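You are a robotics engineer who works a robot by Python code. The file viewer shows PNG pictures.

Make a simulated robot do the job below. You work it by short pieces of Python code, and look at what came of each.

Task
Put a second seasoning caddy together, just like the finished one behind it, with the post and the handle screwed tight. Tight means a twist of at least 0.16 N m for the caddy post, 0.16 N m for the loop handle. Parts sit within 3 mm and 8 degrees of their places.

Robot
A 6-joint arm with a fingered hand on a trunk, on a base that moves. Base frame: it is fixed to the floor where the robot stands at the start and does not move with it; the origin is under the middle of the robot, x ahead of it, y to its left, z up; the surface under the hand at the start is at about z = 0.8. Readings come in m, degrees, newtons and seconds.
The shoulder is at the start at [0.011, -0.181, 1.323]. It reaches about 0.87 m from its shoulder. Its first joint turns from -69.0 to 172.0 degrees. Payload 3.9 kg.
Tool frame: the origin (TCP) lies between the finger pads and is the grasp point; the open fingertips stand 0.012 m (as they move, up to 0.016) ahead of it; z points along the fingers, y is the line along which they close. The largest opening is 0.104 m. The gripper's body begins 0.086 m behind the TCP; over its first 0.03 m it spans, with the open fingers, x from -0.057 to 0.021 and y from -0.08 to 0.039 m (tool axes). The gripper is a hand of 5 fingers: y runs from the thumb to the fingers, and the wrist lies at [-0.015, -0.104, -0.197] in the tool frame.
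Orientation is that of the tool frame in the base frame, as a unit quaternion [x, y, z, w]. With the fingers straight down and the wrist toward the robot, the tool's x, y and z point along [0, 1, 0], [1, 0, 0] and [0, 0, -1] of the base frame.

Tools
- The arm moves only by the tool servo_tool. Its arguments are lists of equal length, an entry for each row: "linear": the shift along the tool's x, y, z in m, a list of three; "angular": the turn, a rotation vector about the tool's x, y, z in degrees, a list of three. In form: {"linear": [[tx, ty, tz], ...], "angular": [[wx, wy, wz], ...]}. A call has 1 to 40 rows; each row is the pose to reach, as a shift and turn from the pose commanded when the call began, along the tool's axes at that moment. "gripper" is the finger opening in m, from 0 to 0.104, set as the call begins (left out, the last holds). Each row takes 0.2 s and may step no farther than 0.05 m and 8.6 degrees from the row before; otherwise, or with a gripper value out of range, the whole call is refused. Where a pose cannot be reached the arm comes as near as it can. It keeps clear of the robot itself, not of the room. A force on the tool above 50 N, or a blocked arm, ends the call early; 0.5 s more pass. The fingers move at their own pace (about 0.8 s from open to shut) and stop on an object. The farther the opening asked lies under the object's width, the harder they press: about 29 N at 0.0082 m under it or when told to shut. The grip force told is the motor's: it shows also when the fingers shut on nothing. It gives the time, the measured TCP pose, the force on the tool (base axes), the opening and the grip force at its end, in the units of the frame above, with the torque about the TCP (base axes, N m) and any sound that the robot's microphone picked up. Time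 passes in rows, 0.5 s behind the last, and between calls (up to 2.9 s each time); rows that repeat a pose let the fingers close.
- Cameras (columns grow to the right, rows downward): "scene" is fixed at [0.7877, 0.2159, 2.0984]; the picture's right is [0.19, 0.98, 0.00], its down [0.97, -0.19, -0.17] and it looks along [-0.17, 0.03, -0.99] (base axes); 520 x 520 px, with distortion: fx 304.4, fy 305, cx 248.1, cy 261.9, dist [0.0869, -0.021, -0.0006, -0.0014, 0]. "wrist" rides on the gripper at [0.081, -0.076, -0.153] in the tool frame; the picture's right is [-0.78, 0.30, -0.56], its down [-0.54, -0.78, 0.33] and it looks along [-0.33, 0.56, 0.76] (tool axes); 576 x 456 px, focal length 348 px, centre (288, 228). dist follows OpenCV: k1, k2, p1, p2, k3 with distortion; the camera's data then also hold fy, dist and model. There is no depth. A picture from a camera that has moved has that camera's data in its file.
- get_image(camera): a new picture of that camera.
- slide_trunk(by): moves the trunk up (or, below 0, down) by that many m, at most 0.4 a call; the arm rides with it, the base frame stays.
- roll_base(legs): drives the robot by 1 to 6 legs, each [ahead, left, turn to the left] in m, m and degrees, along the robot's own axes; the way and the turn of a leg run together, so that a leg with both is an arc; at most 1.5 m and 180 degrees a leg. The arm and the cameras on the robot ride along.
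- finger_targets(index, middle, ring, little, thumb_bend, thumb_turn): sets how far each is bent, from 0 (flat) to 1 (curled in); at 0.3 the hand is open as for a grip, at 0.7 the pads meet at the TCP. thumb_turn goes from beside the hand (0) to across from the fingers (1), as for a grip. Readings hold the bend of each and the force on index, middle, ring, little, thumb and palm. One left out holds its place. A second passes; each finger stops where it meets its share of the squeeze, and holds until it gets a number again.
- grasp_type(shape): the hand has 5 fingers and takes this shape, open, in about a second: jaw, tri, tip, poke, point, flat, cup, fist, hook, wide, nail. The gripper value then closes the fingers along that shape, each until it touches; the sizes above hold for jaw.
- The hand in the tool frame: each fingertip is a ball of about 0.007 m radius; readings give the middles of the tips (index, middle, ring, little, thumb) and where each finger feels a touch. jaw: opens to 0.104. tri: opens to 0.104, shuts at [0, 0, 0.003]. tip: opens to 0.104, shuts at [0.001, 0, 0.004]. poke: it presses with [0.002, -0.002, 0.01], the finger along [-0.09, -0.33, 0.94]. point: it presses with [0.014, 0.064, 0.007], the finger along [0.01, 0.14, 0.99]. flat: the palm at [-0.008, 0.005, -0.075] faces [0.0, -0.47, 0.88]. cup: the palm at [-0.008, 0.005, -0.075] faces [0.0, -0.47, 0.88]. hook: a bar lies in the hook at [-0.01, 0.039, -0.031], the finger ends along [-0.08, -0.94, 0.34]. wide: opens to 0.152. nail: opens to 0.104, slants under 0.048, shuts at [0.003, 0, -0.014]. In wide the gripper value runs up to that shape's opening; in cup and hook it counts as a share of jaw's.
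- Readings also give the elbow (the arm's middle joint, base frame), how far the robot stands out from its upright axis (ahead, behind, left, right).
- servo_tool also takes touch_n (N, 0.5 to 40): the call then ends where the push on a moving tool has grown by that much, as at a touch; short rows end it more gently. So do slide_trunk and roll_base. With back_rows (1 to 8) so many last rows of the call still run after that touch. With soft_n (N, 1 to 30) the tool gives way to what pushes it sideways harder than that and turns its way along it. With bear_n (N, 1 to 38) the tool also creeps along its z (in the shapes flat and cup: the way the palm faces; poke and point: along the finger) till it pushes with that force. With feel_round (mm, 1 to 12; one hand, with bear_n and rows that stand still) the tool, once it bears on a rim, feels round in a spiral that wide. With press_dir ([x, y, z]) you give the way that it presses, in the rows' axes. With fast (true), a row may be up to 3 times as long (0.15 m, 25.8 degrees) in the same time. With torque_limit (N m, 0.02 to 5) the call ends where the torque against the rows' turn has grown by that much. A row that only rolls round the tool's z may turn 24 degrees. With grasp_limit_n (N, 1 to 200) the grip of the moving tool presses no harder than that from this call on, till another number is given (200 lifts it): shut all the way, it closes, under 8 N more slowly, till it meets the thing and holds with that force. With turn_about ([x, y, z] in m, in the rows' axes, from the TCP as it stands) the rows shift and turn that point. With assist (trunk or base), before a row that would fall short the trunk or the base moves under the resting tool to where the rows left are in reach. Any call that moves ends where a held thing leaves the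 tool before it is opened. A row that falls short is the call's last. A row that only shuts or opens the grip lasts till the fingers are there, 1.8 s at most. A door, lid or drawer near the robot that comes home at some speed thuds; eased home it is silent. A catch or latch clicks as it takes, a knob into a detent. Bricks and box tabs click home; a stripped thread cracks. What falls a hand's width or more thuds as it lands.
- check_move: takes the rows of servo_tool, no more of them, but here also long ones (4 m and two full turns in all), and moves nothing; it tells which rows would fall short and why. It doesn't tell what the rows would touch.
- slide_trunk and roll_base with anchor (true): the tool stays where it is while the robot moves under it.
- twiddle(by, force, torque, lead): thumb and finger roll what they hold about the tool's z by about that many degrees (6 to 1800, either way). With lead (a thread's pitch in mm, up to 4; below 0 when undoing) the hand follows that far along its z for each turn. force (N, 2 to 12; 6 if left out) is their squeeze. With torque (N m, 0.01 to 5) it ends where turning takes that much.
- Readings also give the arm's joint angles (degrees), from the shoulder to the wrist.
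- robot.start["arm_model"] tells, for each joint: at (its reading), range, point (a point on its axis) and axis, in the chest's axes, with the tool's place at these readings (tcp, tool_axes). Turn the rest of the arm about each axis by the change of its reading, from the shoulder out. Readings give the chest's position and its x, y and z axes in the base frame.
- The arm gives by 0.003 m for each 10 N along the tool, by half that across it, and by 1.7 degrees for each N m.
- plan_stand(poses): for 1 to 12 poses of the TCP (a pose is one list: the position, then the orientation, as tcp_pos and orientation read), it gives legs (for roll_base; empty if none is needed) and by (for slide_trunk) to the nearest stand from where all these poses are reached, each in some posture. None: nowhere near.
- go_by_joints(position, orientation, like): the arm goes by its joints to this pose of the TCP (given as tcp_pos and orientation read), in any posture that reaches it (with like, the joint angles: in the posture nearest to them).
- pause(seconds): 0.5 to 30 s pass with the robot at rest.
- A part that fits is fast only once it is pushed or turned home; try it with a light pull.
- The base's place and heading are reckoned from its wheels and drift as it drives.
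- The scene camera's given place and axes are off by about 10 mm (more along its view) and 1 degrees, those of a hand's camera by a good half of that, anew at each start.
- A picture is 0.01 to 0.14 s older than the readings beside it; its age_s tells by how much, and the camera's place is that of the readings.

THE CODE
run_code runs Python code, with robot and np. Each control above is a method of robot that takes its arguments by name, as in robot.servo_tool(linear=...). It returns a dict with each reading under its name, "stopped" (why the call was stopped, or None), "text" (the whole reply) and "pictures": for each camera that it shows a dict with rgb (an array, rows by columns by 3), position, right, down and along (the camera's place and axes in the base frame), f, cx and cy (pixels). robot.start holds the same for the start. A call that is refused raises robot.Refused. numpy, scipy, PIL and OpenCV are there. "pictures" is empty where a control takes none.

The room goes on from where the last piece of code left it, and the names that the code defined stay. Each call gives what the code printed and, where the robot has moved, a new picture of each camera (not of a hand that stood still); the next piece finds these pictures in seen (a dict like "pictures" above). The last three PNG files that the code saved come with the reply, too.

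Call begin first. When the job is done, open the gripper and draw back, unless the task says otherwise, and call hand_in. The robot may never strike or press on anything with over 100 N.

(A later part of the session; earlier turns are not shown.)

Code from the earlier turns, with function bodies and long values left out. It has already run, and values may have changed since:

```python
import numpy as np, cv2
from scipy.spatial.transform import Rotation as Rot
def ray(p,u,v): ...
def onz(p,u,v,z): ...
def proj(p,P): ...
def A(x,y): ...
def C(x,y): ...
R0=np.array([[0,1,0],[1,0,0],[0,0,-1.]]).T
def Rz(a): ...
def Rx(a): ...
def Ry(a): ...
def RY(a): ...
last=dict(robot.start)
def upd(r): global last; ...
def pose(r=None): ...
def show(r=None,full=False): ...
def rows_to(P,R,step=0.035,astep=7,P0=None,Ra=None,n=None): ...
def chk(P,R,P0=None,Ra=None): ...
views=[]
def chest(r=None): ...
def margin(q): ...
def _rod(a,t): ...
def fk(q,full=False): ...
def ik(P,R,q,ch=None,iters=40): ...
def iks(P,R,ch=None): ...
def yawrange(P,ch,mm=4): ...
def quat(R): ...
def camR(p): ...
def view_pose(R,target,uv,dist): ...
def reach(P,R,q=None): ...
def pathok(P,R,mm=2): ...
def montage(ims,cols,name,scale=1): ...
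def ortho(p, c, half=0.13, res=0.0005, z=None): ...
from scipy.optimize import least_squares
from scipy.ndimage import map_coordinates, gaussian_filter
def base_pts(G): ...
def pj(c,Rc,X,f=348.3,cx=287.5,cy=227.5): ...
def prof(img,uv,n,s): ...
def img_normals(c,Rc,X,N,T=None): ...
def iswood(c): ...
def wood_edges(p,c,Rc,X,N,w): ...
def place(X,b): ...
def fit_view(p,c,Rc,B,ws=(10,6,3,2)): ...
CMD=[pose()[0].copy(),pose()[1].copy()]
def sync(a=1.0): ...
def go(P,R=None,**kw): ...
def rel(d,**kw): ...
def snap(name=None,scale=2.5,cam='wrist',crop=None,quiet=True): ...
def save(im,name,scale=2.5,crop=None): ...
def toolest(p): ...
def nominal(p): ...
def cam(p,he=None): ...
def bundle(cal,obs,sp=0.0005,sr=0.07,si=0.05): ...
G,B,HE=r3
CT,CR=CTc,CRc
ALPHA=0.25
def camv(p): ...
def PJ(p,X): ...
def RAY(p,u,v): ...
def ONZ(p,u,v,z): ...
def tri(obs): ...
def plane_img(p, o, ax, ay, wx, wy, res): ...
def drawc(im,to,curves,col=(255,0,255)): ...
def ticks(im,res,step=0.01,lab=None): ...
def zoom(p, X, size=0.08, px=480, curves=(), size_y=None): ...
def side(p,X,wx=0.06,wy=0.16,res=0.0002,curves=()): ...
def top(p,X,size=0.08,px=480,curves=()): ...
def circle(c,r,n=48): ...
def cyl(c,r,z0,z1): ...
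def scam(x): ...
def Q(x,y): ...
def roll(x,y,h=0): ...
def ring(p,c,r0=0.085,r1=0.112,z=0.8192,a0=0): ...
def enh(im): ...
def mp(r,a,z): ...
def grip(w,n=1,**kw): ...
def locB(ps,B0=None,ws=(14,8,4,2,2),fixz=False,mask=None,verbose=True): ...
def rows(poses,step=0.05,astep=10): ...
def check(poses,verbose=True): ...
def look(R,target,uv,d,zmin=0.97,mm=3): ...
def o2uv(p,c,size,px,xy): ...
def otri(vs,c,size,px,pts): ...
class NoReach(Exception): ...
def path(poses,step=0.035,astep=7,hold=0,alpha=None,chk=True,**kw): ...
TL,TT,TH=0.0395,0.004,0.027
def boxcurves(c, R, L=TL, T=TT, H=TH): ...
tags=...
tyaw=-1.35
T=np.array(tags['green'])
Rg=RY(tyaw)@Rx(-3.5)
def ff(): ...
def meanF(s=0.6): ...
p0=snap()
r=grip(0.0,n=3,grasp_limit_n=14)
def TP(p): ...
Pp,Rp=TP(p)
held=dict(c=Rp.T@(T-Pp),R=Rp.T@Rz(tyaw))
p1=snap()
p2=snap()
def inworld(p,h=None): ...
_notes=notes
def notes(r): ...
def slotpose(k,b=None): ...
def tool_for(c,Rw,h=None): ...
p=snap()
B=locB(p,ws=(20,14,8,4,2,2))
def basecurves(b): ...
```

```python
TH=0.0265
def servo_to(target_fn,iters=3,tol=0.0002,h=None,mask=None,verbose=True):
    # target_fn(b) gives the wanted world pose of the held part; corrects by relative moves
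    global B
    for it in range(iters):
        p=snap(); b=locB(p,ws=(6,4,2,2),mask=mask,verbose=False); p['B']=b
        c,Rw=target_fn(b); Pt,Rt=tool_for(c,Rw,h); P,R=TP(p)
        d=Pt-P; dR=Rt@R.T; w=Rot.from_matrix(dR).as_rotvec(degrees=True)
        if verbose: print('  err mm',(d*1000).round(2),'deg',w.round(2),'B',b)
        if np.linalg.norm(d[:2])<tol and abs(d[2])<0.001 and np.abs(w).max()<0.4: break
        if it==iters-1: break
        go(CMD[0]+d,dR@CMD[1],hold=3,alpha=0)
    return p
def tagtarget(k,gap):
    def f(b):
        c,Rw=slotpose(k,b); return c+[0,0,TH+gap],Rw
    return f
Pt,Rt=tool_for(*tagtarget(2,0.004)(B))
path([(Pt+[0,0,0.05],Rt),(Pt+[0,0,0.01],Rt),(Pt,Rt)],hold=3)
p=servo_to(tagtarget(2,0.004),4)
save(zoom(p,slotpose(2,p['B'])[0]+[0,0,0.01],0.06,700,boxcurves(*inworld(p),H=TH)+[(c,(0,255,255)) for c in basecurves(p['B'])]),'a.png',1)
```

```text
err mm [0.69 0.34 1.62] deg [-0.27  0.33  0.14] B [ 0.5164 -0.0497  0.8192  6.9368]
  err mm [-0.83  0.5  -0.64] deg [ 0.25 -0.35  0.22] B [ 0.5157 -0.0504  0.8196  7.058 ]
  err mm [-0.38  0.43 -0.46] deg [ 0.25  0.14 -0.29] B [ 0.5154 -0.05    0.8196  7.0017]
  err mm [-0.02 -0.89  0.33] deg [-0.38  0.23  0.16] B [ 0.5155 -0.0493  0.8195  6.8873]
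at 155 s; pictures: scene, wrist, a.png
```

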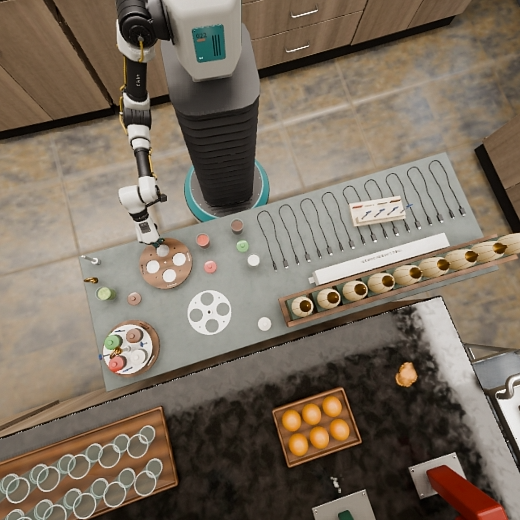

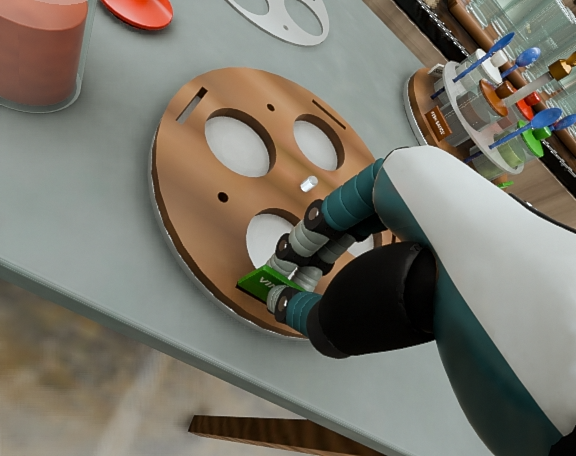

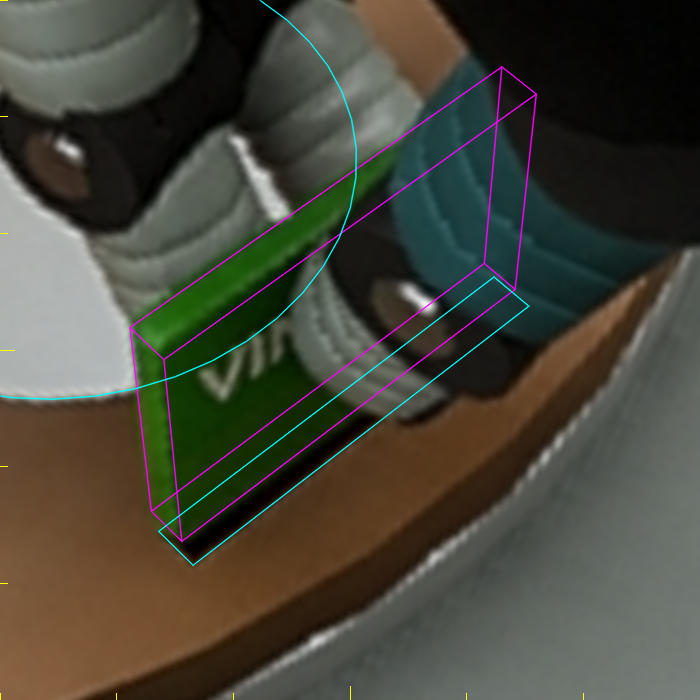

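```python
def servo_to(target_fn,iters=4,tol=0.00025,h=None,mask=None,verbose=True,gain=0.8,loc=None):
    for it in range(iters):
        p=snap(); b=(loc or (lambda p:locB(p,ws=(6,4,2,2),mask=mask,verbose=False)))(p); p['B']=b
        c,Rw=target_fn(b); hh=h or held; P,R=TP(p)
        tip=hh.get('tip',np.zeros(3))
        d=(np.array(c)+Rw@tip)-(P+R@(hh['c']+hh['R']@tip)); dR=Rw@(R@hh['R']).T; w=Rot.from_matrix(dR).as_rotvec(degrees=True)
        if verbose: print('  err mm',(d*1000).round(2),'deg',w.round(2))
        p['err']=d
        if np.linalg.norm(d[:2])<tol and abs(d[2])<0.001 and np.abs(w).max()<0.8: break
        if it==iters-1: break
        if np.abs(w).max()<0.8: go(CMD[0]+gain*d*[1,1,abs(d[2])>0.0007],hold=2,alpha=0,chk=False)
        else:
            Pt,Rt=tool_for(c,Rw,h); go(CMD[0]+Pt-P,dR@CMD[1],hold=2,alpha=0,chk=False)
    return p
held['tip']=np.array([0,0,-TH])
p=servo_to(tagtarget(2,0.003),6)
```

```text
err mm [-0.12 -1.04 -0.68] deg [-0.38  0.23  0.15]
  err mm [-0.19 -0.09 -0.97] deg [-0.37  0.22  0.21]
at 156 s; pictures: scene, wrist
```

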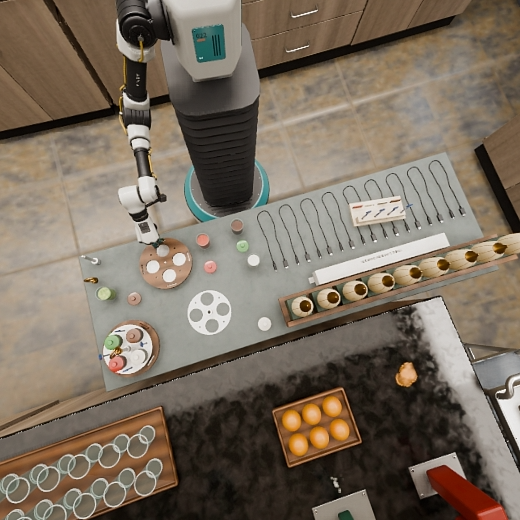

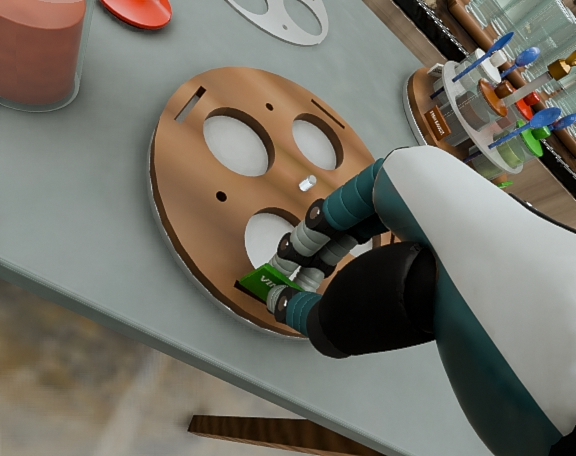

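```python
def report(target_fn,name=None,size=0.06,curves=None):
    p=snap(); b=locB(p,ws=(6,4,2,2),verbose=False); p['B']=b
    c,Rw=target_fn(b); P,R=TP(p); tip=held.get('tip',np.zeros(3))
    d=(P+R@(held['c']+held['R']@tip))-(np.array(c)+Rw@tip); print('  tip offset mm',(d*1000).round(2),'B',b)
    if name: save(zoom(p,np.array(c)+Rw@tip+[0,0,0.005],size,600,(curves(p) if curves else boxcurves(*inworld(p),H=TH))+[(c,(0,255,255)) for c in basecurves(b)]),name,1)
    return p,d
rel([0,0,-0.016],step=0.001,touch_n=2.5,chk=False); show(); print(meanF()); ff()
p,d=report(tagtarget(2,0),'a.png')
```

```text
>> ["stopped in row 16: the force on the tool changed by as much as was asked; the commanded pose now lies on the row's line, as far along as the tool got"]
  [sync] stopped: stopped in row 16: the force on the tool changed by as much as was asked; the commanded pose now lies on the row's line, as far along as the tool got dev 0.0034 0.4
t 159.4 P [ 0.4224 -0.0609  0.8343] rpy [ 0.1 -3.4  6.9] F [0.1, 0.3, 0.6] M [-0.03, -0.05, 0.02] w 0.0 g 14.3 stop stopped in row 16: the force on the tool changed by as much as was asked; the commanded pose now lies on the row's line, as far along as the tool got
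[0.67 0.98 1.7 ]
w 0.0 g 14.3 ff [6.5, 7.3, 0.0, 0.1, 12.6, 0.0] tips [[0.0082, 0.0056, 0.0034], [-0.009, 0.0061, 0.004], [0.0009, -0.0082, 0.0031]]
  tip offset mm [-0.19 -0.12 -9.53] B [ 0.5167 -0.0499  0.8195  6.9979]
at 160 s; pictures: scene, wrist, a.png
```

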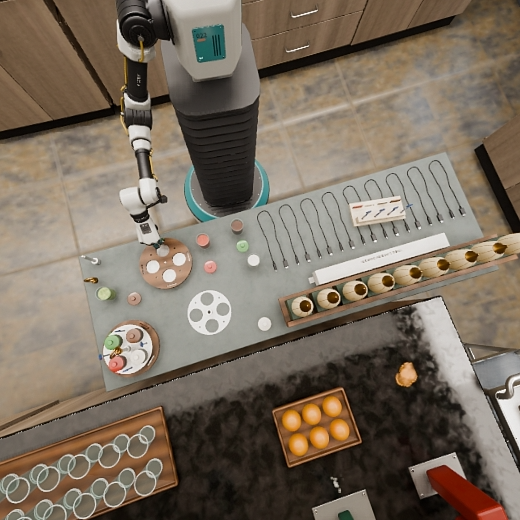

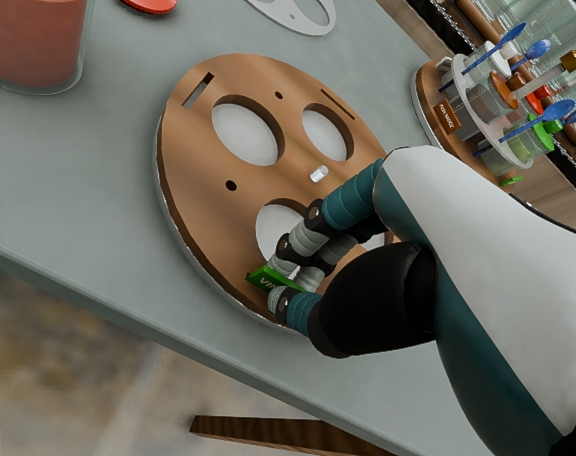

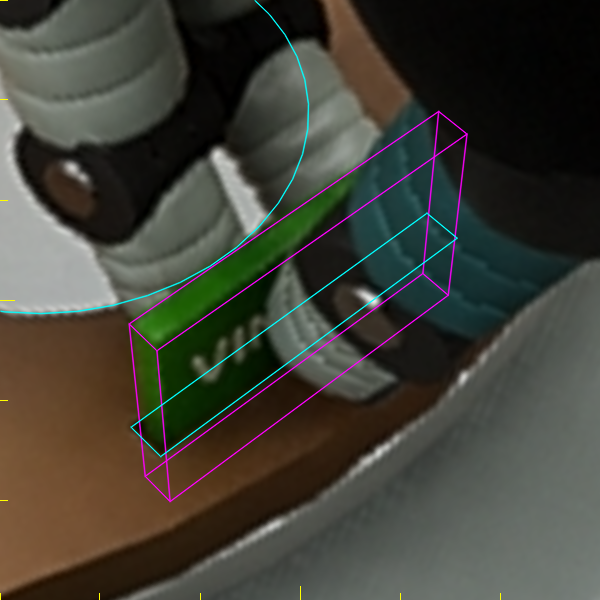

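```python
grip(0.02,n=2); rel([0,0,0.04],step=0.01); rel([0.05,0,0.08])
c2=slotpose(2)[0]
p=look(RY(20)@Rx(25),c2,(60,400),0.26,0.93)
if p:
    show(); b=locB(p); save(zoom(p,slotpose(2,b)[0]+[0,0,0.008],0.08,600,boxcurves(slotpose(2,b)[0]+[0,0,TH-0.01],slotpose(2,b)[1],H=TH-0.01)),'a.png',1); print(camv(p)[0])
```

```text
CHECK would fall short: row 4 (row 4: the arm is stretched; short by 0.014 m and 4.0 degrees; the last pose is in reach with the trunk moved by -0.1 m; with assist the robot looks for a place from which the rows are in reach)
skip [ 0.5776 -0.0659  0.9323]
at 164 s; pictures: scene, wrist
```

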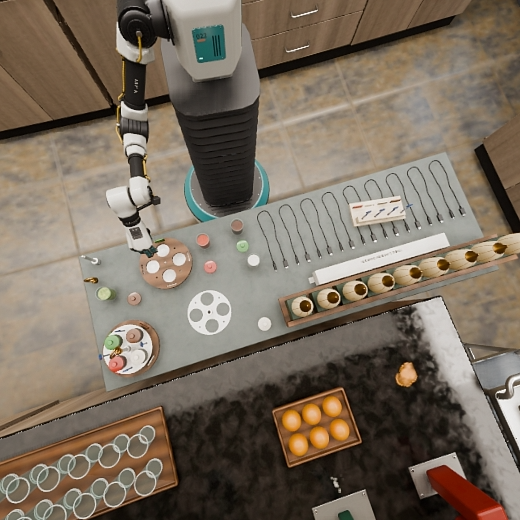

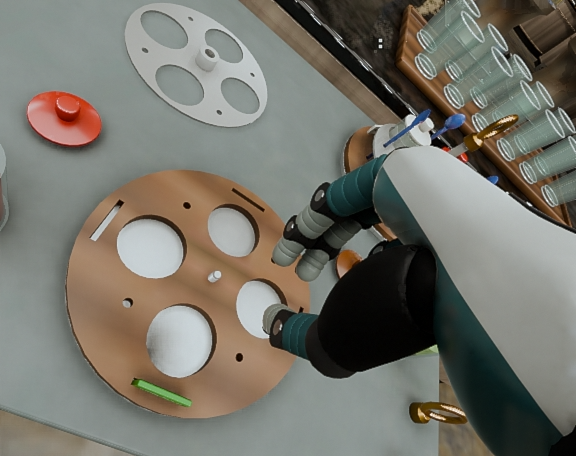

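```python
go([0.53,-0.06,0.92],RY(-65),hold=2); p=snap(); b=locB(p); print(camv(p)[0])
c,Rw=slotpose(2,b); im,to=plane_img(p,c+Rw@[0.002,0,0.008],Rw[:,1],np.array([0,0,1.]),0.06,0.03,0.0001); save(im,'a.png',1)
```

```text
locB [ 0.5147 -0.049   0.8195  6.9446] n 172 inl 161 med 0.17
[0.5683 0.0454 1.0692]
at 167 s; pictures: scene, wrist, a.png
```

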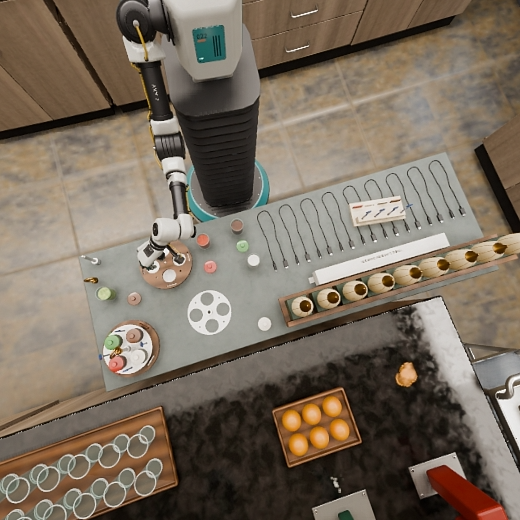

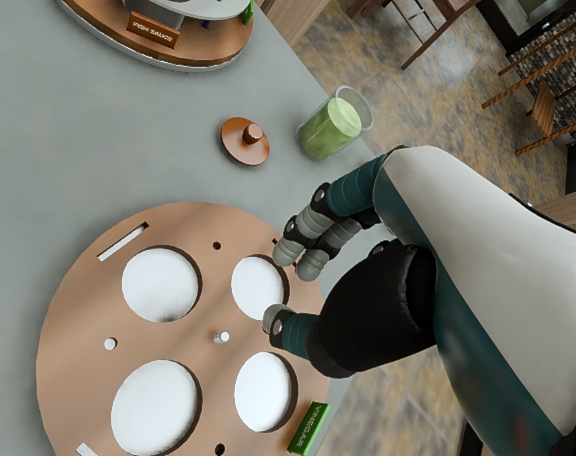

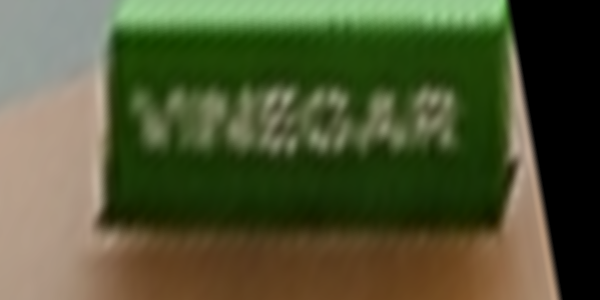

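```python
def seg(a,b,n,N):
    a=np.array(a,float);b=np.array(b,float); t=np.linspace(0.04,0.96,n)[:,None]; return a+(b-a)*t, np.tile(np.array(N,float),(n,1))
RK=[seg([-0.0223,-0.112,0],[-0.0223,0.112,0],40,[-1,0,0]),seg([-0.0223,0.112,0],[0.045,0.112,0],14,[0,1,0]),seg([-0.0223,-0.112,0],[0.035,-0.112,0],12,[0,-1,0]),seg([0.072,-0.1,0.026],[0.072,0.1,0.026],30,[1,0,0]),seg([0.0475,-0.1,0.026],[0.0475,0.1,0.026],30,[-1,0,0])]
RKX=np.vstack([a for a,b in RK]); RKN=np.vstack([b for a,b in RK])
def drop_edges(p,X,N,w,thr=10,inside=165):
    c,Rc=camv(p); img=p['rgb'].astype(float); uv,n=img_normals(c,Rc,X,N)
    s=np.arange(-w-1.5,w+1.51,0.25); pr=prof(img,uv,n,s).mean(2); g=pr[:,:-4]-pr[:,4:]; sg=s[2:-2]
    ok=np.zeros(len(X),bool); off=np.zeros(len(X))
    for i in range(len(X)):
        if not(3<uv[i,0]<572 and 3<uv[i,1]<452): continue
        gi=g[i]; cand=[j for j in range(1,len(gi)-1) if gi[j]>=gi[j-1] and gi[j]>gi[j+1] and gi[j]>thr and pr[i,max(0,j-4)]>inside]
        if not cand: continue
        j=min(cand,key=lambda j:abs(sg[j])) if w<3 else max(cand,key=lambda j:gi[j]); a,b=max(0,j-3),min(len(gi),j+4); ww=np.clip(gi[a:b]-0.5*gi[j],0,None)
        off[i]=(ww*sg[a:b]).sum()/ww.sum(); ok[i]=True
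    return uv+n*off[:,None],n,ok
def locK(p,k0,ws=(25,12,6,2.5,2),verbose=True):
    k=np.array(k0,float); c,Rc=camv(p)
    for w in ws:
        e,n,ok=drop_edges(p,place(RKX,k),RKN@Rz(k[3]).T,w)
        if w>3: ok&=np.arange(len(RKX))<96
        res=lambda x:((pj(c,Rc,place(RKX[ok],x))-e[ok])*n[ok]).sum(1)
        k=least_squares(lambda x:np.r_[res(x),(x[2]-0.8143)/0.0005],k,loss='cauchy',f_scale=0.5 if w<4 else 2,x_scale=[.001,.001,.001,.5]).x
    r=np.abs(res(k))
    if verbose: print('locK',k,'n',len(r),'inl',(r<0.8).sum(),'med %.2f'%np.median(r))
    return k
K0=np.array([0.4209,0.891,0.8143,-1.35])
for i in (28,29,30,31,32,33,37): locK(views[i],K0+[0.008,-0.01,0,1])
go([0.44,-0.06,1.0],RY(0))
roll(-0.07,1.21,1)
p=snap(); K=locK(p,K0+[0.0,0.0,0,1])
TAGY=dict(brown=0.0825,white=0.0275,green=-0.0275,red=-0.0825)
def tagK(n,k): return place(np.array([0,TAGY[n],0.017]),k),Rz(k[3])
save(zoom(p,K[:3],0.26,800,sum([boxcurves(*tagK(n,K),H=0.017) for n in TAGY],[])+[place(a,K) for a,b in RK],size_y=0.16),'a.png',1)
```

```text
locK [ 0.4202  0.891   0.8134 -1.1829] n 123 inl 123 med 0.08
locK [ 0.422   0.8916  0.8135 -1.1906] n 123 inl 121 med 0.14
locK [ 0.4214  0.8908  0.8142 -1.2835] n 121 inl 121 med 0.10
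locK [ 0.421   0.8913  0.815  -1.2481] n 122 inl 122 med 0.08
locK [ 0.4218  0.8865  0.824  -1.2909] n 66 inl 54 med 0.13
locK [ 0.422   0.891   0.8142 -1.2245] n 93 inl 93 med 0.08
locK [ 0.4204  0.8906  0.8143 -1.198 ] n 118 inl 118 med 0.07
base [-0.0609, 1.2166, 0.6] None []
locK [ 0.4095  0.898   0.8149 -0.4031] n 119 inl 115 med 0.12
at 174 s; pictures: scene, wrist, a.png
```

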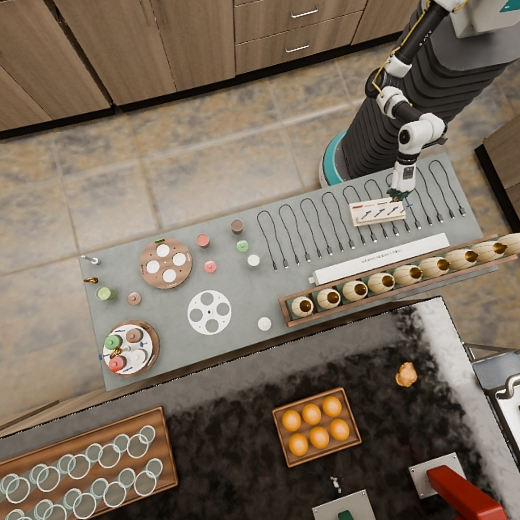

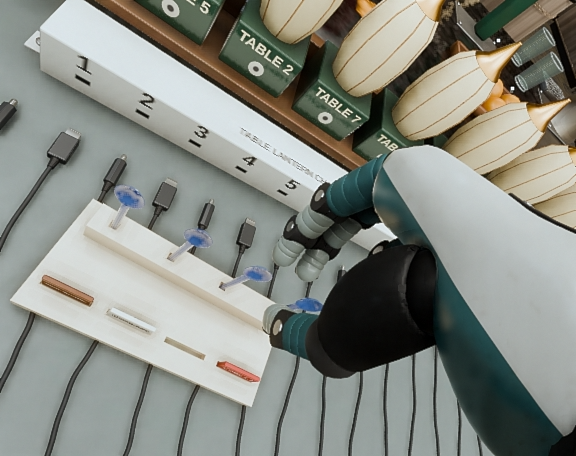

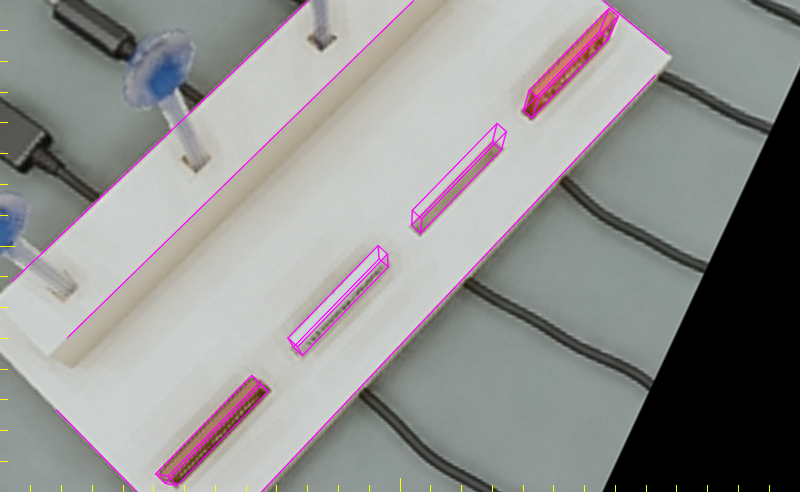

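```python
def pick_tag(n):
    global K,held
    if last['shape']!='tri': upd(robot.grasp_type(shape='tri'))
    grip(0.022)
    T,Rw=tagK(n,K); Rg=RY(K[3])@Rx(-3.5)
    path([([T[0]-0.01,T[1],0.97],Rg),([T[0]-0.005,T[1],0.90],Rg)],hold=1)
    go([T[0],T[1],0.852],Rg,touch_n=3,hold=2)
    if last['stopped']: raise Exception('touched')
    p=snap(); k=locK(p,K,ws=(2.5,2.5,2)); 
    if np.linalg.norm(k[:2]-K[:2])>0.003: k=K
    T,Rw=tagK(n,k); P,R=TP(p); d=T+[0.0003,0,-0.002]-P; print('d',d)
    rel(d,touch_n=3,hold=2)
    if last['stopped']: raise Exception('touched')
    p0=snap(); k0=locK(p0,k,ws=(2.5,2.5,2))
    grip(0.0,n=3,grasp_limit_n=14); ff(); print(meanF())
    T,Rw=tagK(n,k0); Pp,Rp=TP(p0); held=dict(c=Rp.T@(T-Pp),R=Rp.T@Rw,tip=np.array([0,0,-TH])); print(held['c'])
    rel([0,0,0.02],step=0.004,hold=1); p1=snap()
    rel([-0.01,0,0.06],step=0.02); rel([0.01,0,0.09]); p2=snap(); ff()
    montage([zoom(p0,T,0.06,480,boxcurves(T,Rw,H=0.017))]+[zoom(q,inworld(q)[0]-[0,0,0.012],0.06,480,boxcurves(*inworld(q),H=TH)) for q in (p1,p2)],3,'a.png')
pick_tag('white')
```

```text
locK [ 0.4097  0.8974  0.8144 -0.3877] n 86 inl 85 med 0.08
d [-0.0001 -0.0002 -0.0225]
locK [ 0.409   0.8975  0.8138 -0.4189] n 73 inl 71 med 0.09
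w 0.0013 g 14.2 ff [7.2, 6.2, 0.0, 0.0, 12.4, 0.0] tips [[0.0099, 0.0048, 0.0041], [-0.0092, 0.0051, 0.0024], [0.0001, -0.0083, 0.0021]]
[ 0.78  0.11 -0.02]
[-0.0003  0.0002 -0.0026]
w 0.0007 g 13.6 ff [7.6, 5.9, 0.0, 0.0, 13.5, 0.0] tips [[0.0092, 0.0035, 0.0049], [-0.0092, 0.0051, 0.0024], [-0.0011, -0.0091, 0.0022]]
at 187 s; pictures: scene, wrist, a.png
```

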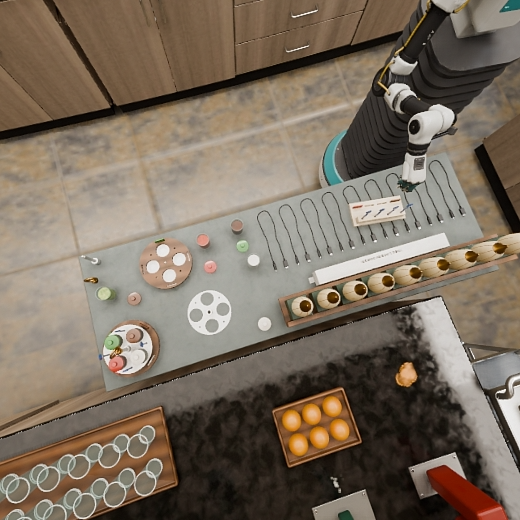

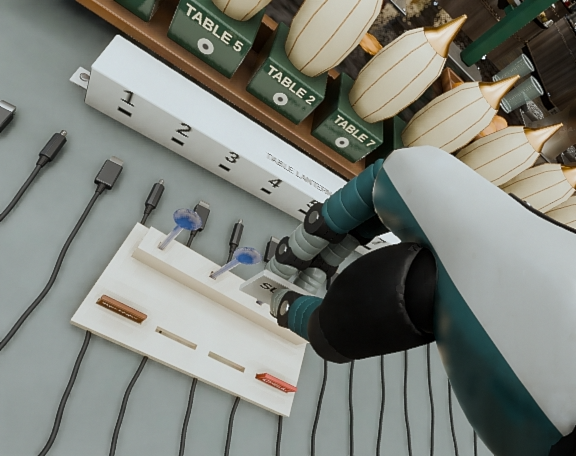

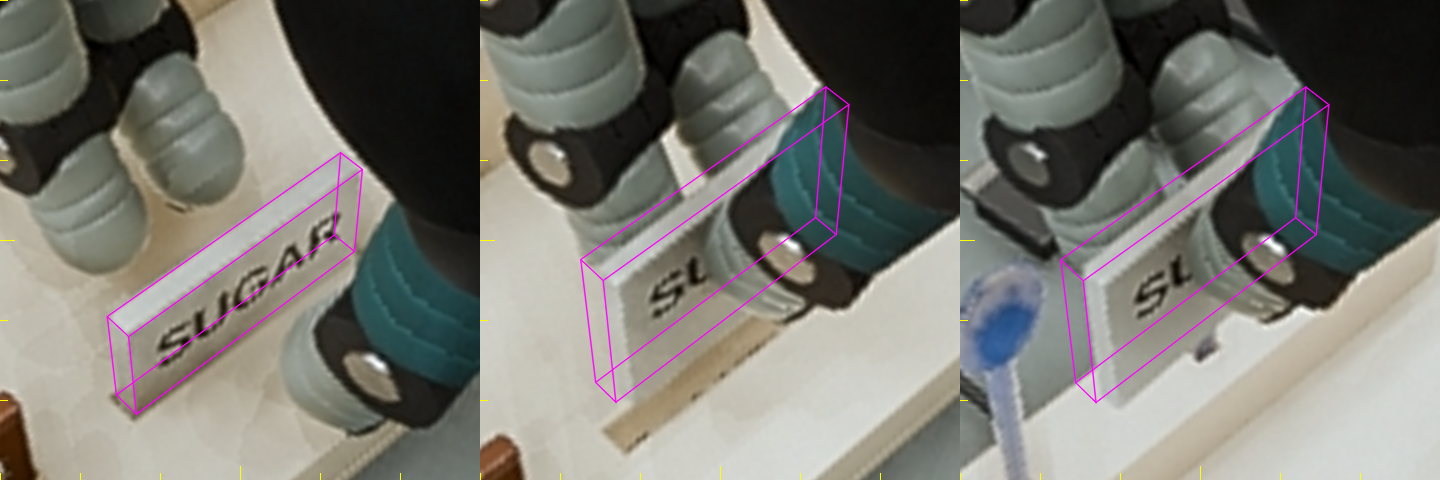

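```python
from scipy.optimize import minimize
def edge_score(img,c,Rc,X,T,d=0.7):
    uv=pj(c,Rc,X); t=pj(c,Rc,X+T*1e-4)-uv; n=np.stack([t[:,1],-t[:,0]],1); n/=np.linalg.norm(n,axis=1,keepdims=True)+1e-12
    pr=prof(img,uv,n,np.array([-d,d])); return np.sqrt(np.linalg.norm(pr[:,1]-pr[:,0],axis=1))
def tag_edge_pts():
    V=lambda a,b,h: np.array([a*TT/2,b*TL/2,-h*TH])
    segs=[(V(1,1,0),V(1,-0.1,0),12),(V(-1,1,0),V(-1,0.2,0),9),(V(1,1,0),V(-1,1,0),4),(V(1,1,0),V(1,1,1),12),(V(-1,1,0),V(-1,1,1),10),(V(-1,1,1),V(-1,-0.05,1),14),(V(1,1,1),V(-1,1,1),4)]
    X=[];T=[]
    for a,b,n in segs:
        t=np.linspace(0.1,0.9,n)[:,None]; X.append(a+(b-a)*t); T.append(np.tile((b-a)/np.linalg.norm(b-a),(n,1)))
    return np.vstack(X),np.vstack(T)
def fit_held_tag(ps,h0):
    X,T=tag_edge_pts(); imgs=[gaussian_filter(p['rgb'].astype(float),(0.5,0.5,0)) for p in ps]; piv=np.array([0,0,-0.006])
    def mk(x):
        Rr=Rot.from_rotvec(np.radians(x[3:])).as_matrix(); R=h0['R']@Rr
        return dict(c=h0['c']+h0['R']@(piv+x[:3]*1e-3)-R@piv,R=R,tip=h0['tip'])
    sig=np.array([3,0.5,0.3,1.0,3,4.])
    def cost(x):
        h=mk(x); return -np.mean([edge_score(im,CT,CR,h['c']+X@h['R'].T,T@h['R'].T).mean() for im in imgs])+0.05*np.sum((x/sig)**2)
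    st=sorted([(cost(np.array([a,0,0,0,b,c_])),a,b,c_) for a in np.arange(-4,4.1,0.5) for b in (-4,-2,0,2,4) for c_ in (-6,-3,0,3,6)])[:3]
    best=min([minimize(cost,np.array([a,0,0,0,b,c_],float),method='Powell',options=dict(xtol=0.01,ftol=1e-4)) for _,a,b,c_ in st],key=lambda s:s.fun)
    print('held fit',best.x.round(2),round(best.fun,2)); return mk(best.x)
roll(0.10,0.27,1)
p=snap(); B=locB(p,ws=(25,14,8,4,2,2))
def slotpose(k,b=None):
    b=B if b is None else b; a=b[3]+90*k
    return np.array(b[:3])+Rz(a)@[G[5],0,0], Rz(b[3]+SYAW[k])
SYAW={0:0,1:90,2:0,3:-90}
Pt,Rt=tool_for(*tagtarget(0,0.012)(B))
path([(Pt+[0,0,0.06],Rt),(Pt,Rt)],hold=2); p1=snap()
h0=held; held=fit_held_tag([p,p1],h0)
montage([zoom(q,inworld(q)[0]-[0,0,0.012],0.06,480,cv) for q,cv in ((p1,[]),(p1,boxcurves(*inworld(p1),H=TH)),(p,boxcurves(*inworld(p),H=TH)))],3,'a.png')
```

```text
base [0.0906, 0.2594, 1.8] None []
locB [ 0.5161 -0.0376  0.8186  7.7706] n 194 inl 185 med 0.14
held fit [-1.6  -1.18  0.16 -0.82  2.02  4.76] -6.82
at 194 s; pictures: scene, wrist, a.png
```

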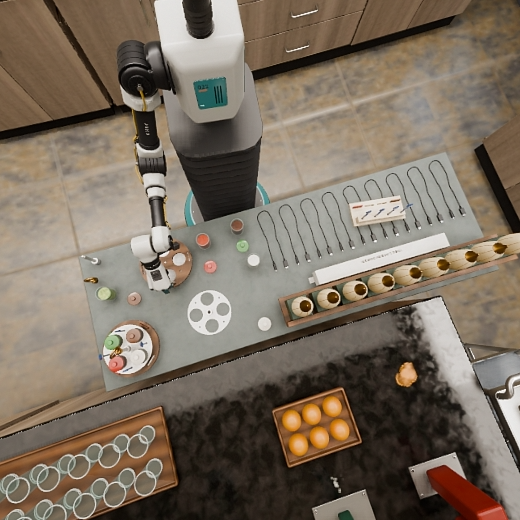

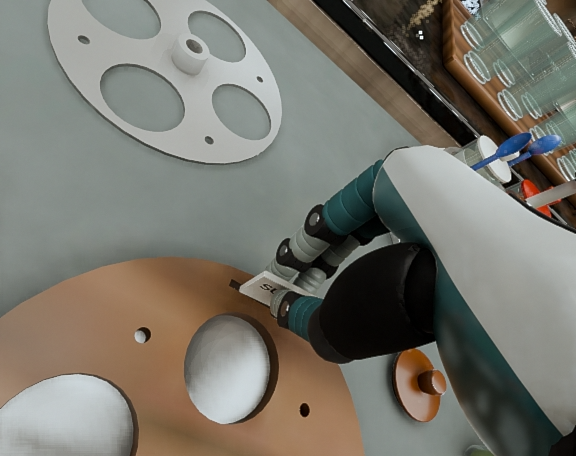

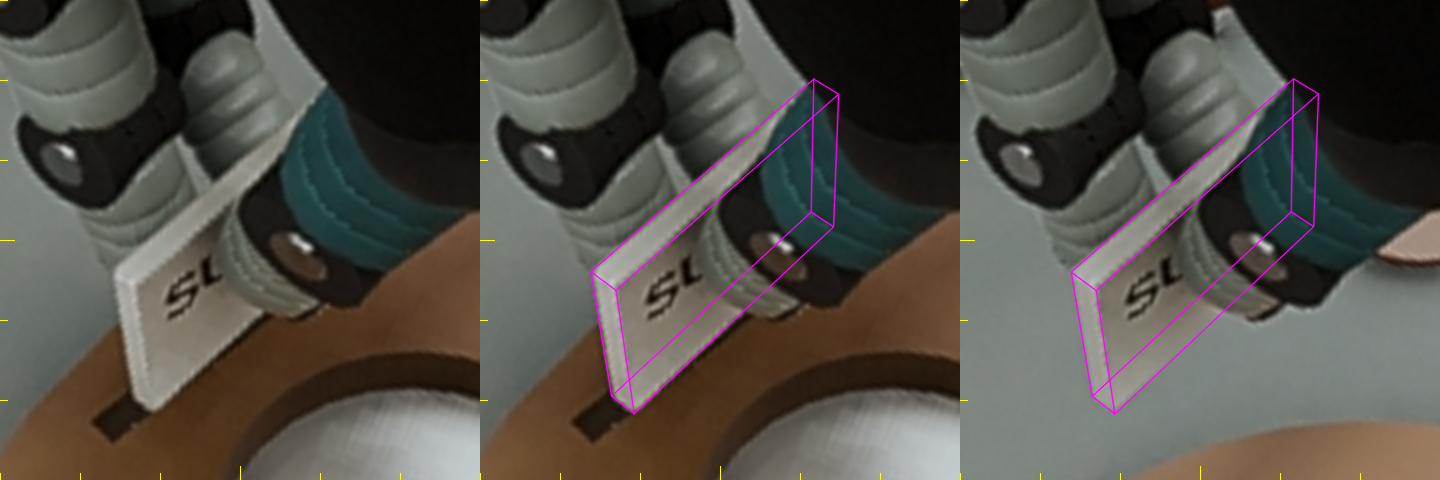

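```python
def place_tag(k):
    Pt,Rt=tool_for(*tagtarget(k,0.004)(B))
    path([(Pt+[0,0,0.006],Rt),(Pt,Rt)],hold=3)
    p=servo_to(tagtarget(k,0.003),6)
    rel([0,0,-0.016],step=0.001,touch_n=2.5,chk=False); print(meanF()); ff()
    return report(tagtarget(k,0),'a.png')
def path(poses,step=0.035,astep=7,hold=0,alpha=None,chk=True,**kw):
    poses=[(np.array(P,float),R) for P,R in poses]
    if chk and not check(poses): raise NoReach()
    L,Aa=rows(poses,step,astep)
    Pp=poses[-1][0]; Rp=CMD[1]
    for P,R in poses:
        if R is not None: Rp=R
    L+=[L[-1]]*hold; Aa+=[Aa[-1]]*hold
    r=upd(robot.servo_tool(linear=L,angular=Aa,**kw))
    CMD[0],CMD[1]=Pp.copy(),Rp.copy()
    Pm,Rm=pose(); dev=np.linalg.norm(Pm-Pp); adev=np.degrees(Rot.from_matrix(Rm@Rp.T).magnitude())
    n=[l.split('; the commanded pose')[0] for l in notes(r)]
    if n: print('  >>',n)
    if r['stopped'] or 'bear_n' in kw or 'soft_n' in kw or dev>0.005 or adev>1.5:
        print('  [sync] dev %.4f %.1f'%(dev,adev)); sync(1)
        if adev<0.7: CMD[1]=Rp.copy()
    else: sync(ALPHA if alpha is None else alpha)
    return r
def show(r=None,full=False):
    r=r or last
    P,R=pose(r); e=Rot.from_matrix(R@R0.T).as_euler('xyz',degrees=True)
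    print('t',r['clock'],'P',P,'rpy',e.round(1),'F',r['contact_force'],'M',r['moment'],'w',r['gripper_width'],'g',r['grip_force'],'q',np.round(r['joint angles']).astype(int).tolist())
    if full: print(r['text'])
p,d=place_tag(0)
```

```text
err mm [ 1.04  1.25 -1.26] deg [-0.13 -0.12 -0.15]
  err mm [ 0.07 -0.07 -0.42] deg [-0.07 -0.08 -0.18]
  >> ['stopped in row 16: the force on the tool changed by as much as was asked']
  [sync] dev 0.0041 0.3
[-0.35 -0.08  1.97]
w 0.0007 g 14.2 ff [7.9, 5.9, 0.1, 0.1, 14.1, 0.0] tips [[0.008, 0.0029, 0.0039], [-0.0092, 0.0051, 0.0024], [-0.0011, -0.0091, 0.0022]]
  tip offset mm [ 0.57  0.41 -9.75] B [ 0.5158 -0.0362  0.8197  7.9027]
at 200 s; pictures: scene, wrist, a.png
```

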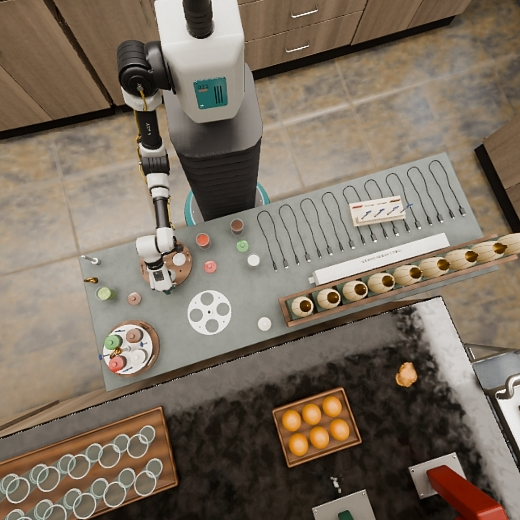

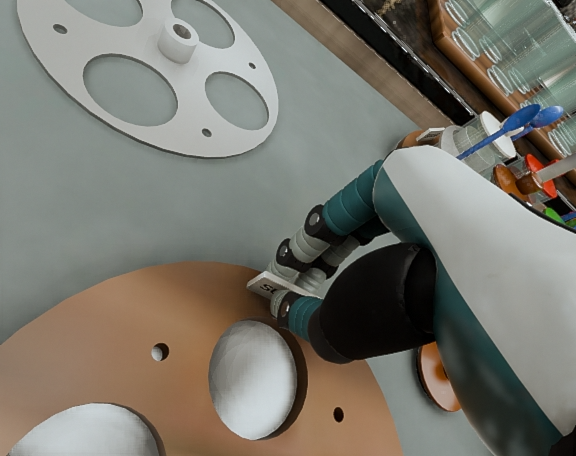

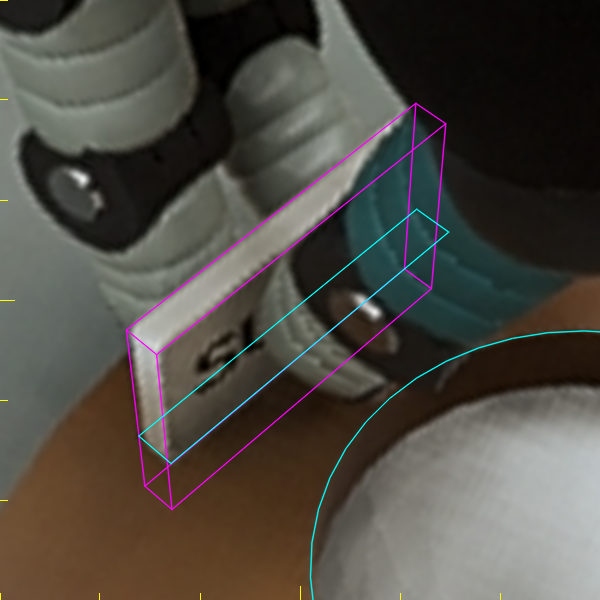

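```python
BW=np.array([0.5081,-0.0547,0.8192,5.85]); KW=K0.copy()
D=[np.zeros(3),0.0]
def setdrift(odo,w):
    a=odo[3]-w[3]; t=np.array(odo[:3])-Rz(a)@w[:3]; t[2]=0; D[0],D[1]=t,a
def W2O(w):
    w=np.array(w,float)
    if len(w)==4: return np.r_[Rz(D[1])@w[:3]+D[0],w[3]+D[1]]
    return Rz(D[1])@w+D[0]
def O2W(o):
    o=np.array(o,float)
    if len(o)==4: return np.r_[Rz(-D[1])@(o[:3]-D[0]),o[3]-D[1]]
    return Rz(-D[1])@(o-D[0])
def stand(x,y,h=0):
    o=W2O([x,y,0,h]); return roll(o[0],o[1],o[3])
def relpose(x,y,z,yaw=0):
    bx,by,bh=last['robot x, y, heading']; return np.array([bx,by,0])+Rz(bh)@[x,y,z], RY(bh+yaw)
def home(z=1.0): return go(*relpose(0.50,-0.33,z))
B=p['B']; setdrift(B,BW)
grip(0.02,n=2); rel([0,0,0.04],step=0.01); home()
def to_rack(y=1.21):
    global K
    stand(-0.08,y,0); p=snap(); K=locK(p,W2O(KW)); setdrift(K,KW); return p
to_rack(1.25)
pick_tag('brown')
```

```text
base [-0.1126, 1.2395, 1.6] None []
locK [0.3977 0.8962 0.8139 0.9194] n 111 inl 110 med 0.09
locK [0.3986 0.8973 0.8141 0.901 ] n 69 inl 68 med 0.08
d [ 0.0015  0.0007 -0.0236]
locK [0.3984 0.8983 0.8144 0.9785] n 50 inl 49 med 0.08
w 0.0014 g 13.8 ff [6.1, 6.7, 0.1, 0.1, 11.9, 0.0] tips [[0.0079, 0.0048, 0.0034], [-0.0102, 0.0049, 0.0031], [-0.0002, -0.0088, 0.0018]]
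[ 0.9  -0.22 -0.13]
[ 0.     -0.0005 -0.0022]
w 0.0 g 13.8 ff [6.3, 6.0, 0.0, 0.1, 12.2, 0.0] tips [[0.0071, 0.0048, 0.0038], [-0.0102, 0.0037, 0.004], [-0.0003, -0.0087, 0.0022]]
at 223 s; pictures: scene, wrist, a.png
```

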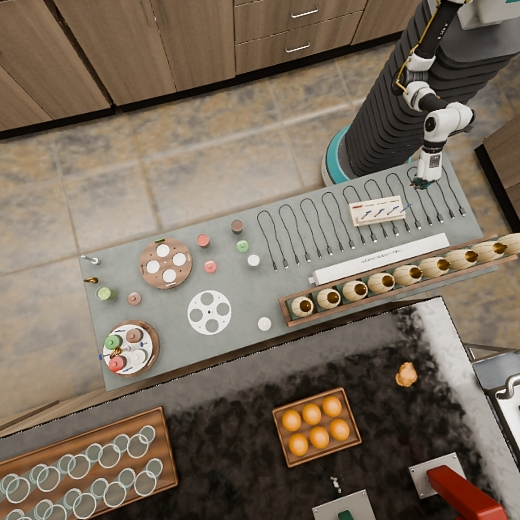

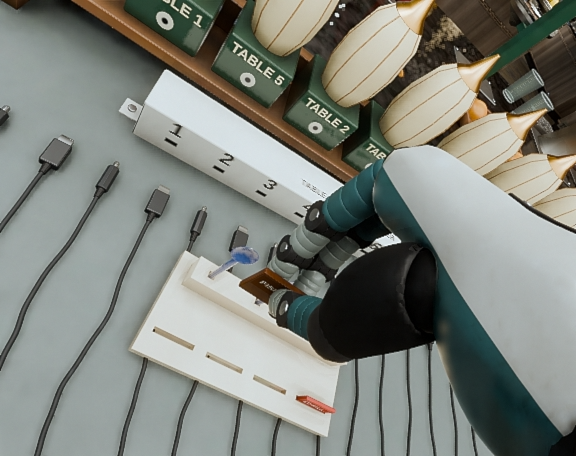

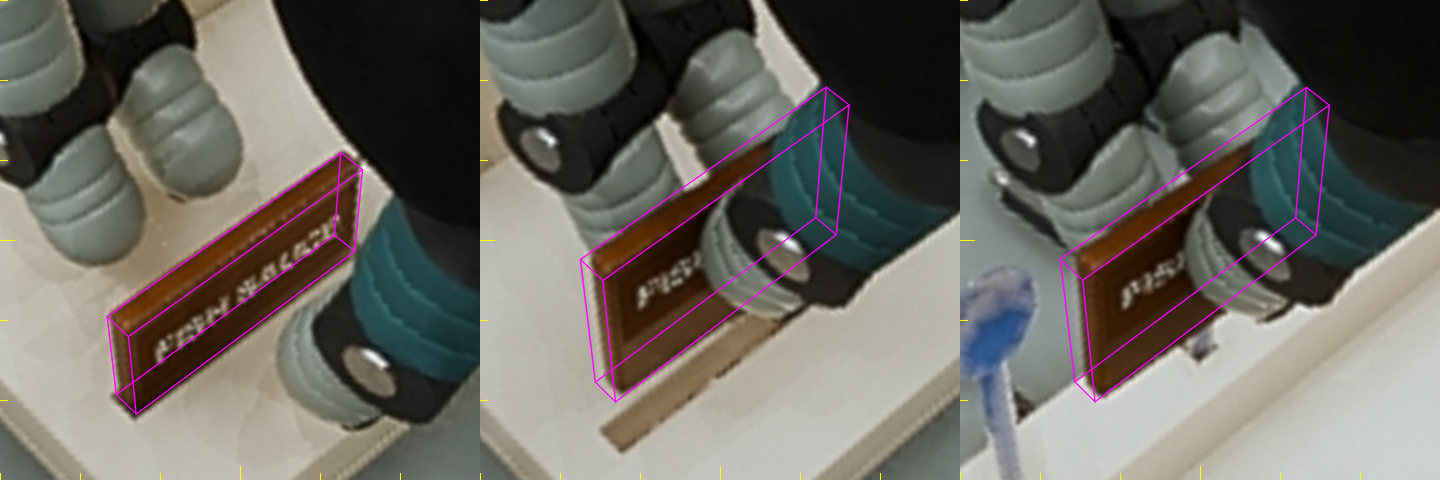

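```python
def fit_held_tag(ps,h0):
    X,T=tag_edge_pts(); imgs=[gaussian_filter(p['rgb'].astype(float),(0.5,0.5,0)) for p in ps]; piv=np.array([0,0,-0.006])
    def mk(x):
        Rr=Rot.from_rotvec(np.radians(x[3:])).as_matrix(); R=h0['R']@Rr
        return dict(c=h0['c']+h0['R']@(piv+x[:3]*1e-3)-R@piv,R=R,tip=h0['tip'])
    sig=np.array([3,1.0,0.3,1.0,3,4.])
    def cost(x):
        h=mk(x); return -np.mean([edge_score(im,CT,CR,h['c']+X@h['R'].T,T@h['R'].T).mean() for im in imgs])+0.05*np.sum((x/sig)**2)
    st=sorted([(cost(np.array([a,l,0,0,b,c_])),a,l,b,c_) for a in np.arange(-3,3.1,0.5) for l in (-1.2,0,1.2) for b in (-3,0,3) for c_ in (-6,-3,0,3,6)])[:4]
    best=min([minimize(cost,np.array([a,l,0,0,b,c_],float),method='Powell',options=dict(xtol=0.01,ftol=1e-4)) for _,a,l,b,c_ in st],key=lambda s:s.fun)
    print('held fit',best.x.round(2),round(best.fun,2)); return mk(best.x)
prk=views[-2:]
home(1.0)
def to_base(x,y,h=0):
    global B
    stand(x,y,h); 
    if not check([(W2O([0.47,-0.09,1.0]),CMD[1])],False): pass
    p=snap(); B=locB(p,W2O(BW),ws=(25,14,8,4,2,2)); setdrift(B,BW); return p
stand(0.03,0.43,0); SYAW={0:0,1:-90,2:0,3:90}
go(W2O([0.50,0.04,0.95]),RY(-60),hold=2)
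p=snap(); B=locB(p,W2O(BW),ws=(25,14,8,4,2,2)); setdrift(B,BW)
h0=held; held=fit_held_tag(prk+[p],h0)
Pt,Rt=tool_for(*tagtarget(1,0.012)(B))
path([(Pt+[0,0,0.06],Rt),(Pt,Rt)],hold=2); p1=snap(); show()
montage([zoom(q,inworld(q)[0]-[0,0,0.012],0.06,480,cv) for q,cv in ((prk[0],boxcurves(*inworld(prk[0]),H=TH)),(p1,boxcurves(*inworld(p1),H=TH)),(p,boxcurves(*inworld(p),H=TH)))],3,'b.png')
```

```text
base [0.0264, 0.4102, 2.6] None []
locB [ 0.5259 -0.036   0.819   8.8688] n 162 inl 158 med 0.14
held fit [-0.96 -1.06  0.04 -0.04  0.43 -3.28] -7.27
t 234.1 P [0.5107 0.0582 0.8553] rpy [ -0.2  -4.1 -77.8] F [0.4, 0.4, -0.2] M [-0.03, 0.0, 0.0] w 0.0 g 14.1 q [16, 4, 0, 73, -37, -82, 83]
at 234 s; pictures: scene, wrist, b.png
```

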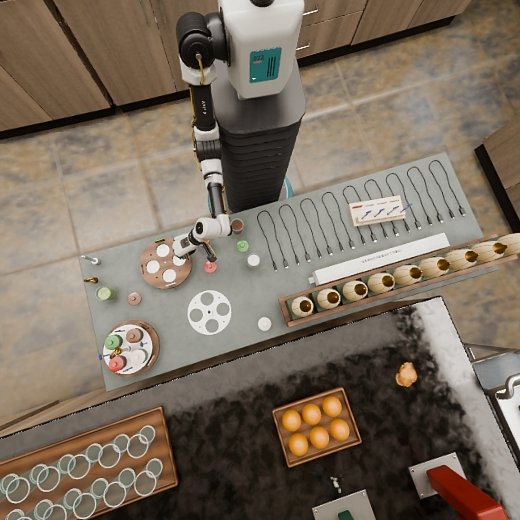

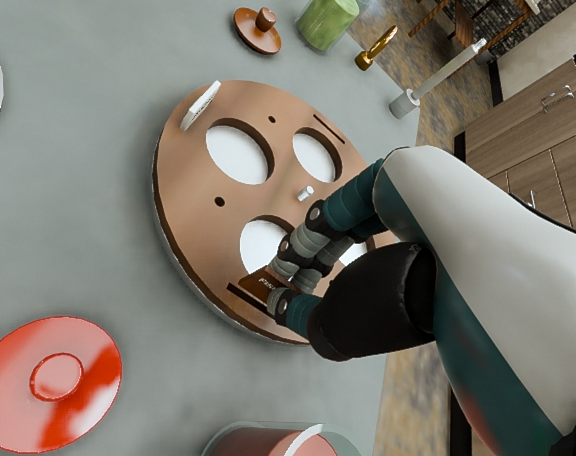

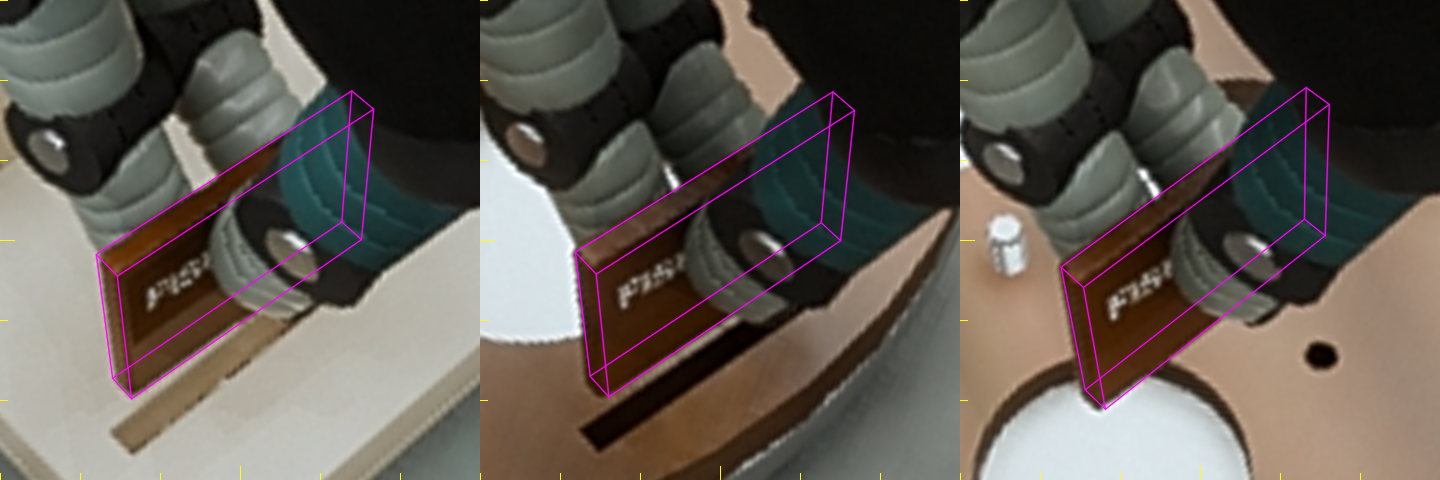

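```python
p,d=place_tag(1)
if d[2]<-0.009:
    B=p['B']; setdrift(B,BW); grip(0.02,n=2); rel([0,0,0.04],step=0.01); rel([0,0,0.08]); home(); print('released')
```

```text
err mm [ 1.4  -0.58 -0.92] deg [ 0.15  0.06 -0.01]
  err mm [-0.52  0.01 -0.24] deg [ 0.16 -0.   -0.  ]
  err mm [-0.05  0.02 -0.46] deg [ 0.17 -0.01  0.01]
  >> ['stopped in row 6: the force on the tool changed by as much as was asked']
  [sync] dev 0.0129 0.2
[-0.21 -0.27  1.04]
w 0.0 g 14.7 ff [4.8, 7.3, 0.0, 0.0, 12.1, 0.0] tips [[0.0091, 0.0061, 0.0036], [-0.0082, 0.0038, 0.0036], [0.0014, -0.009, 0.002]]
  tip offset mm [0.43 0.34 0.57] B [ 0.5266 -0.0357  0.8192  8.8283]
at 239 s; pictures: scene, wrist, a.png
```

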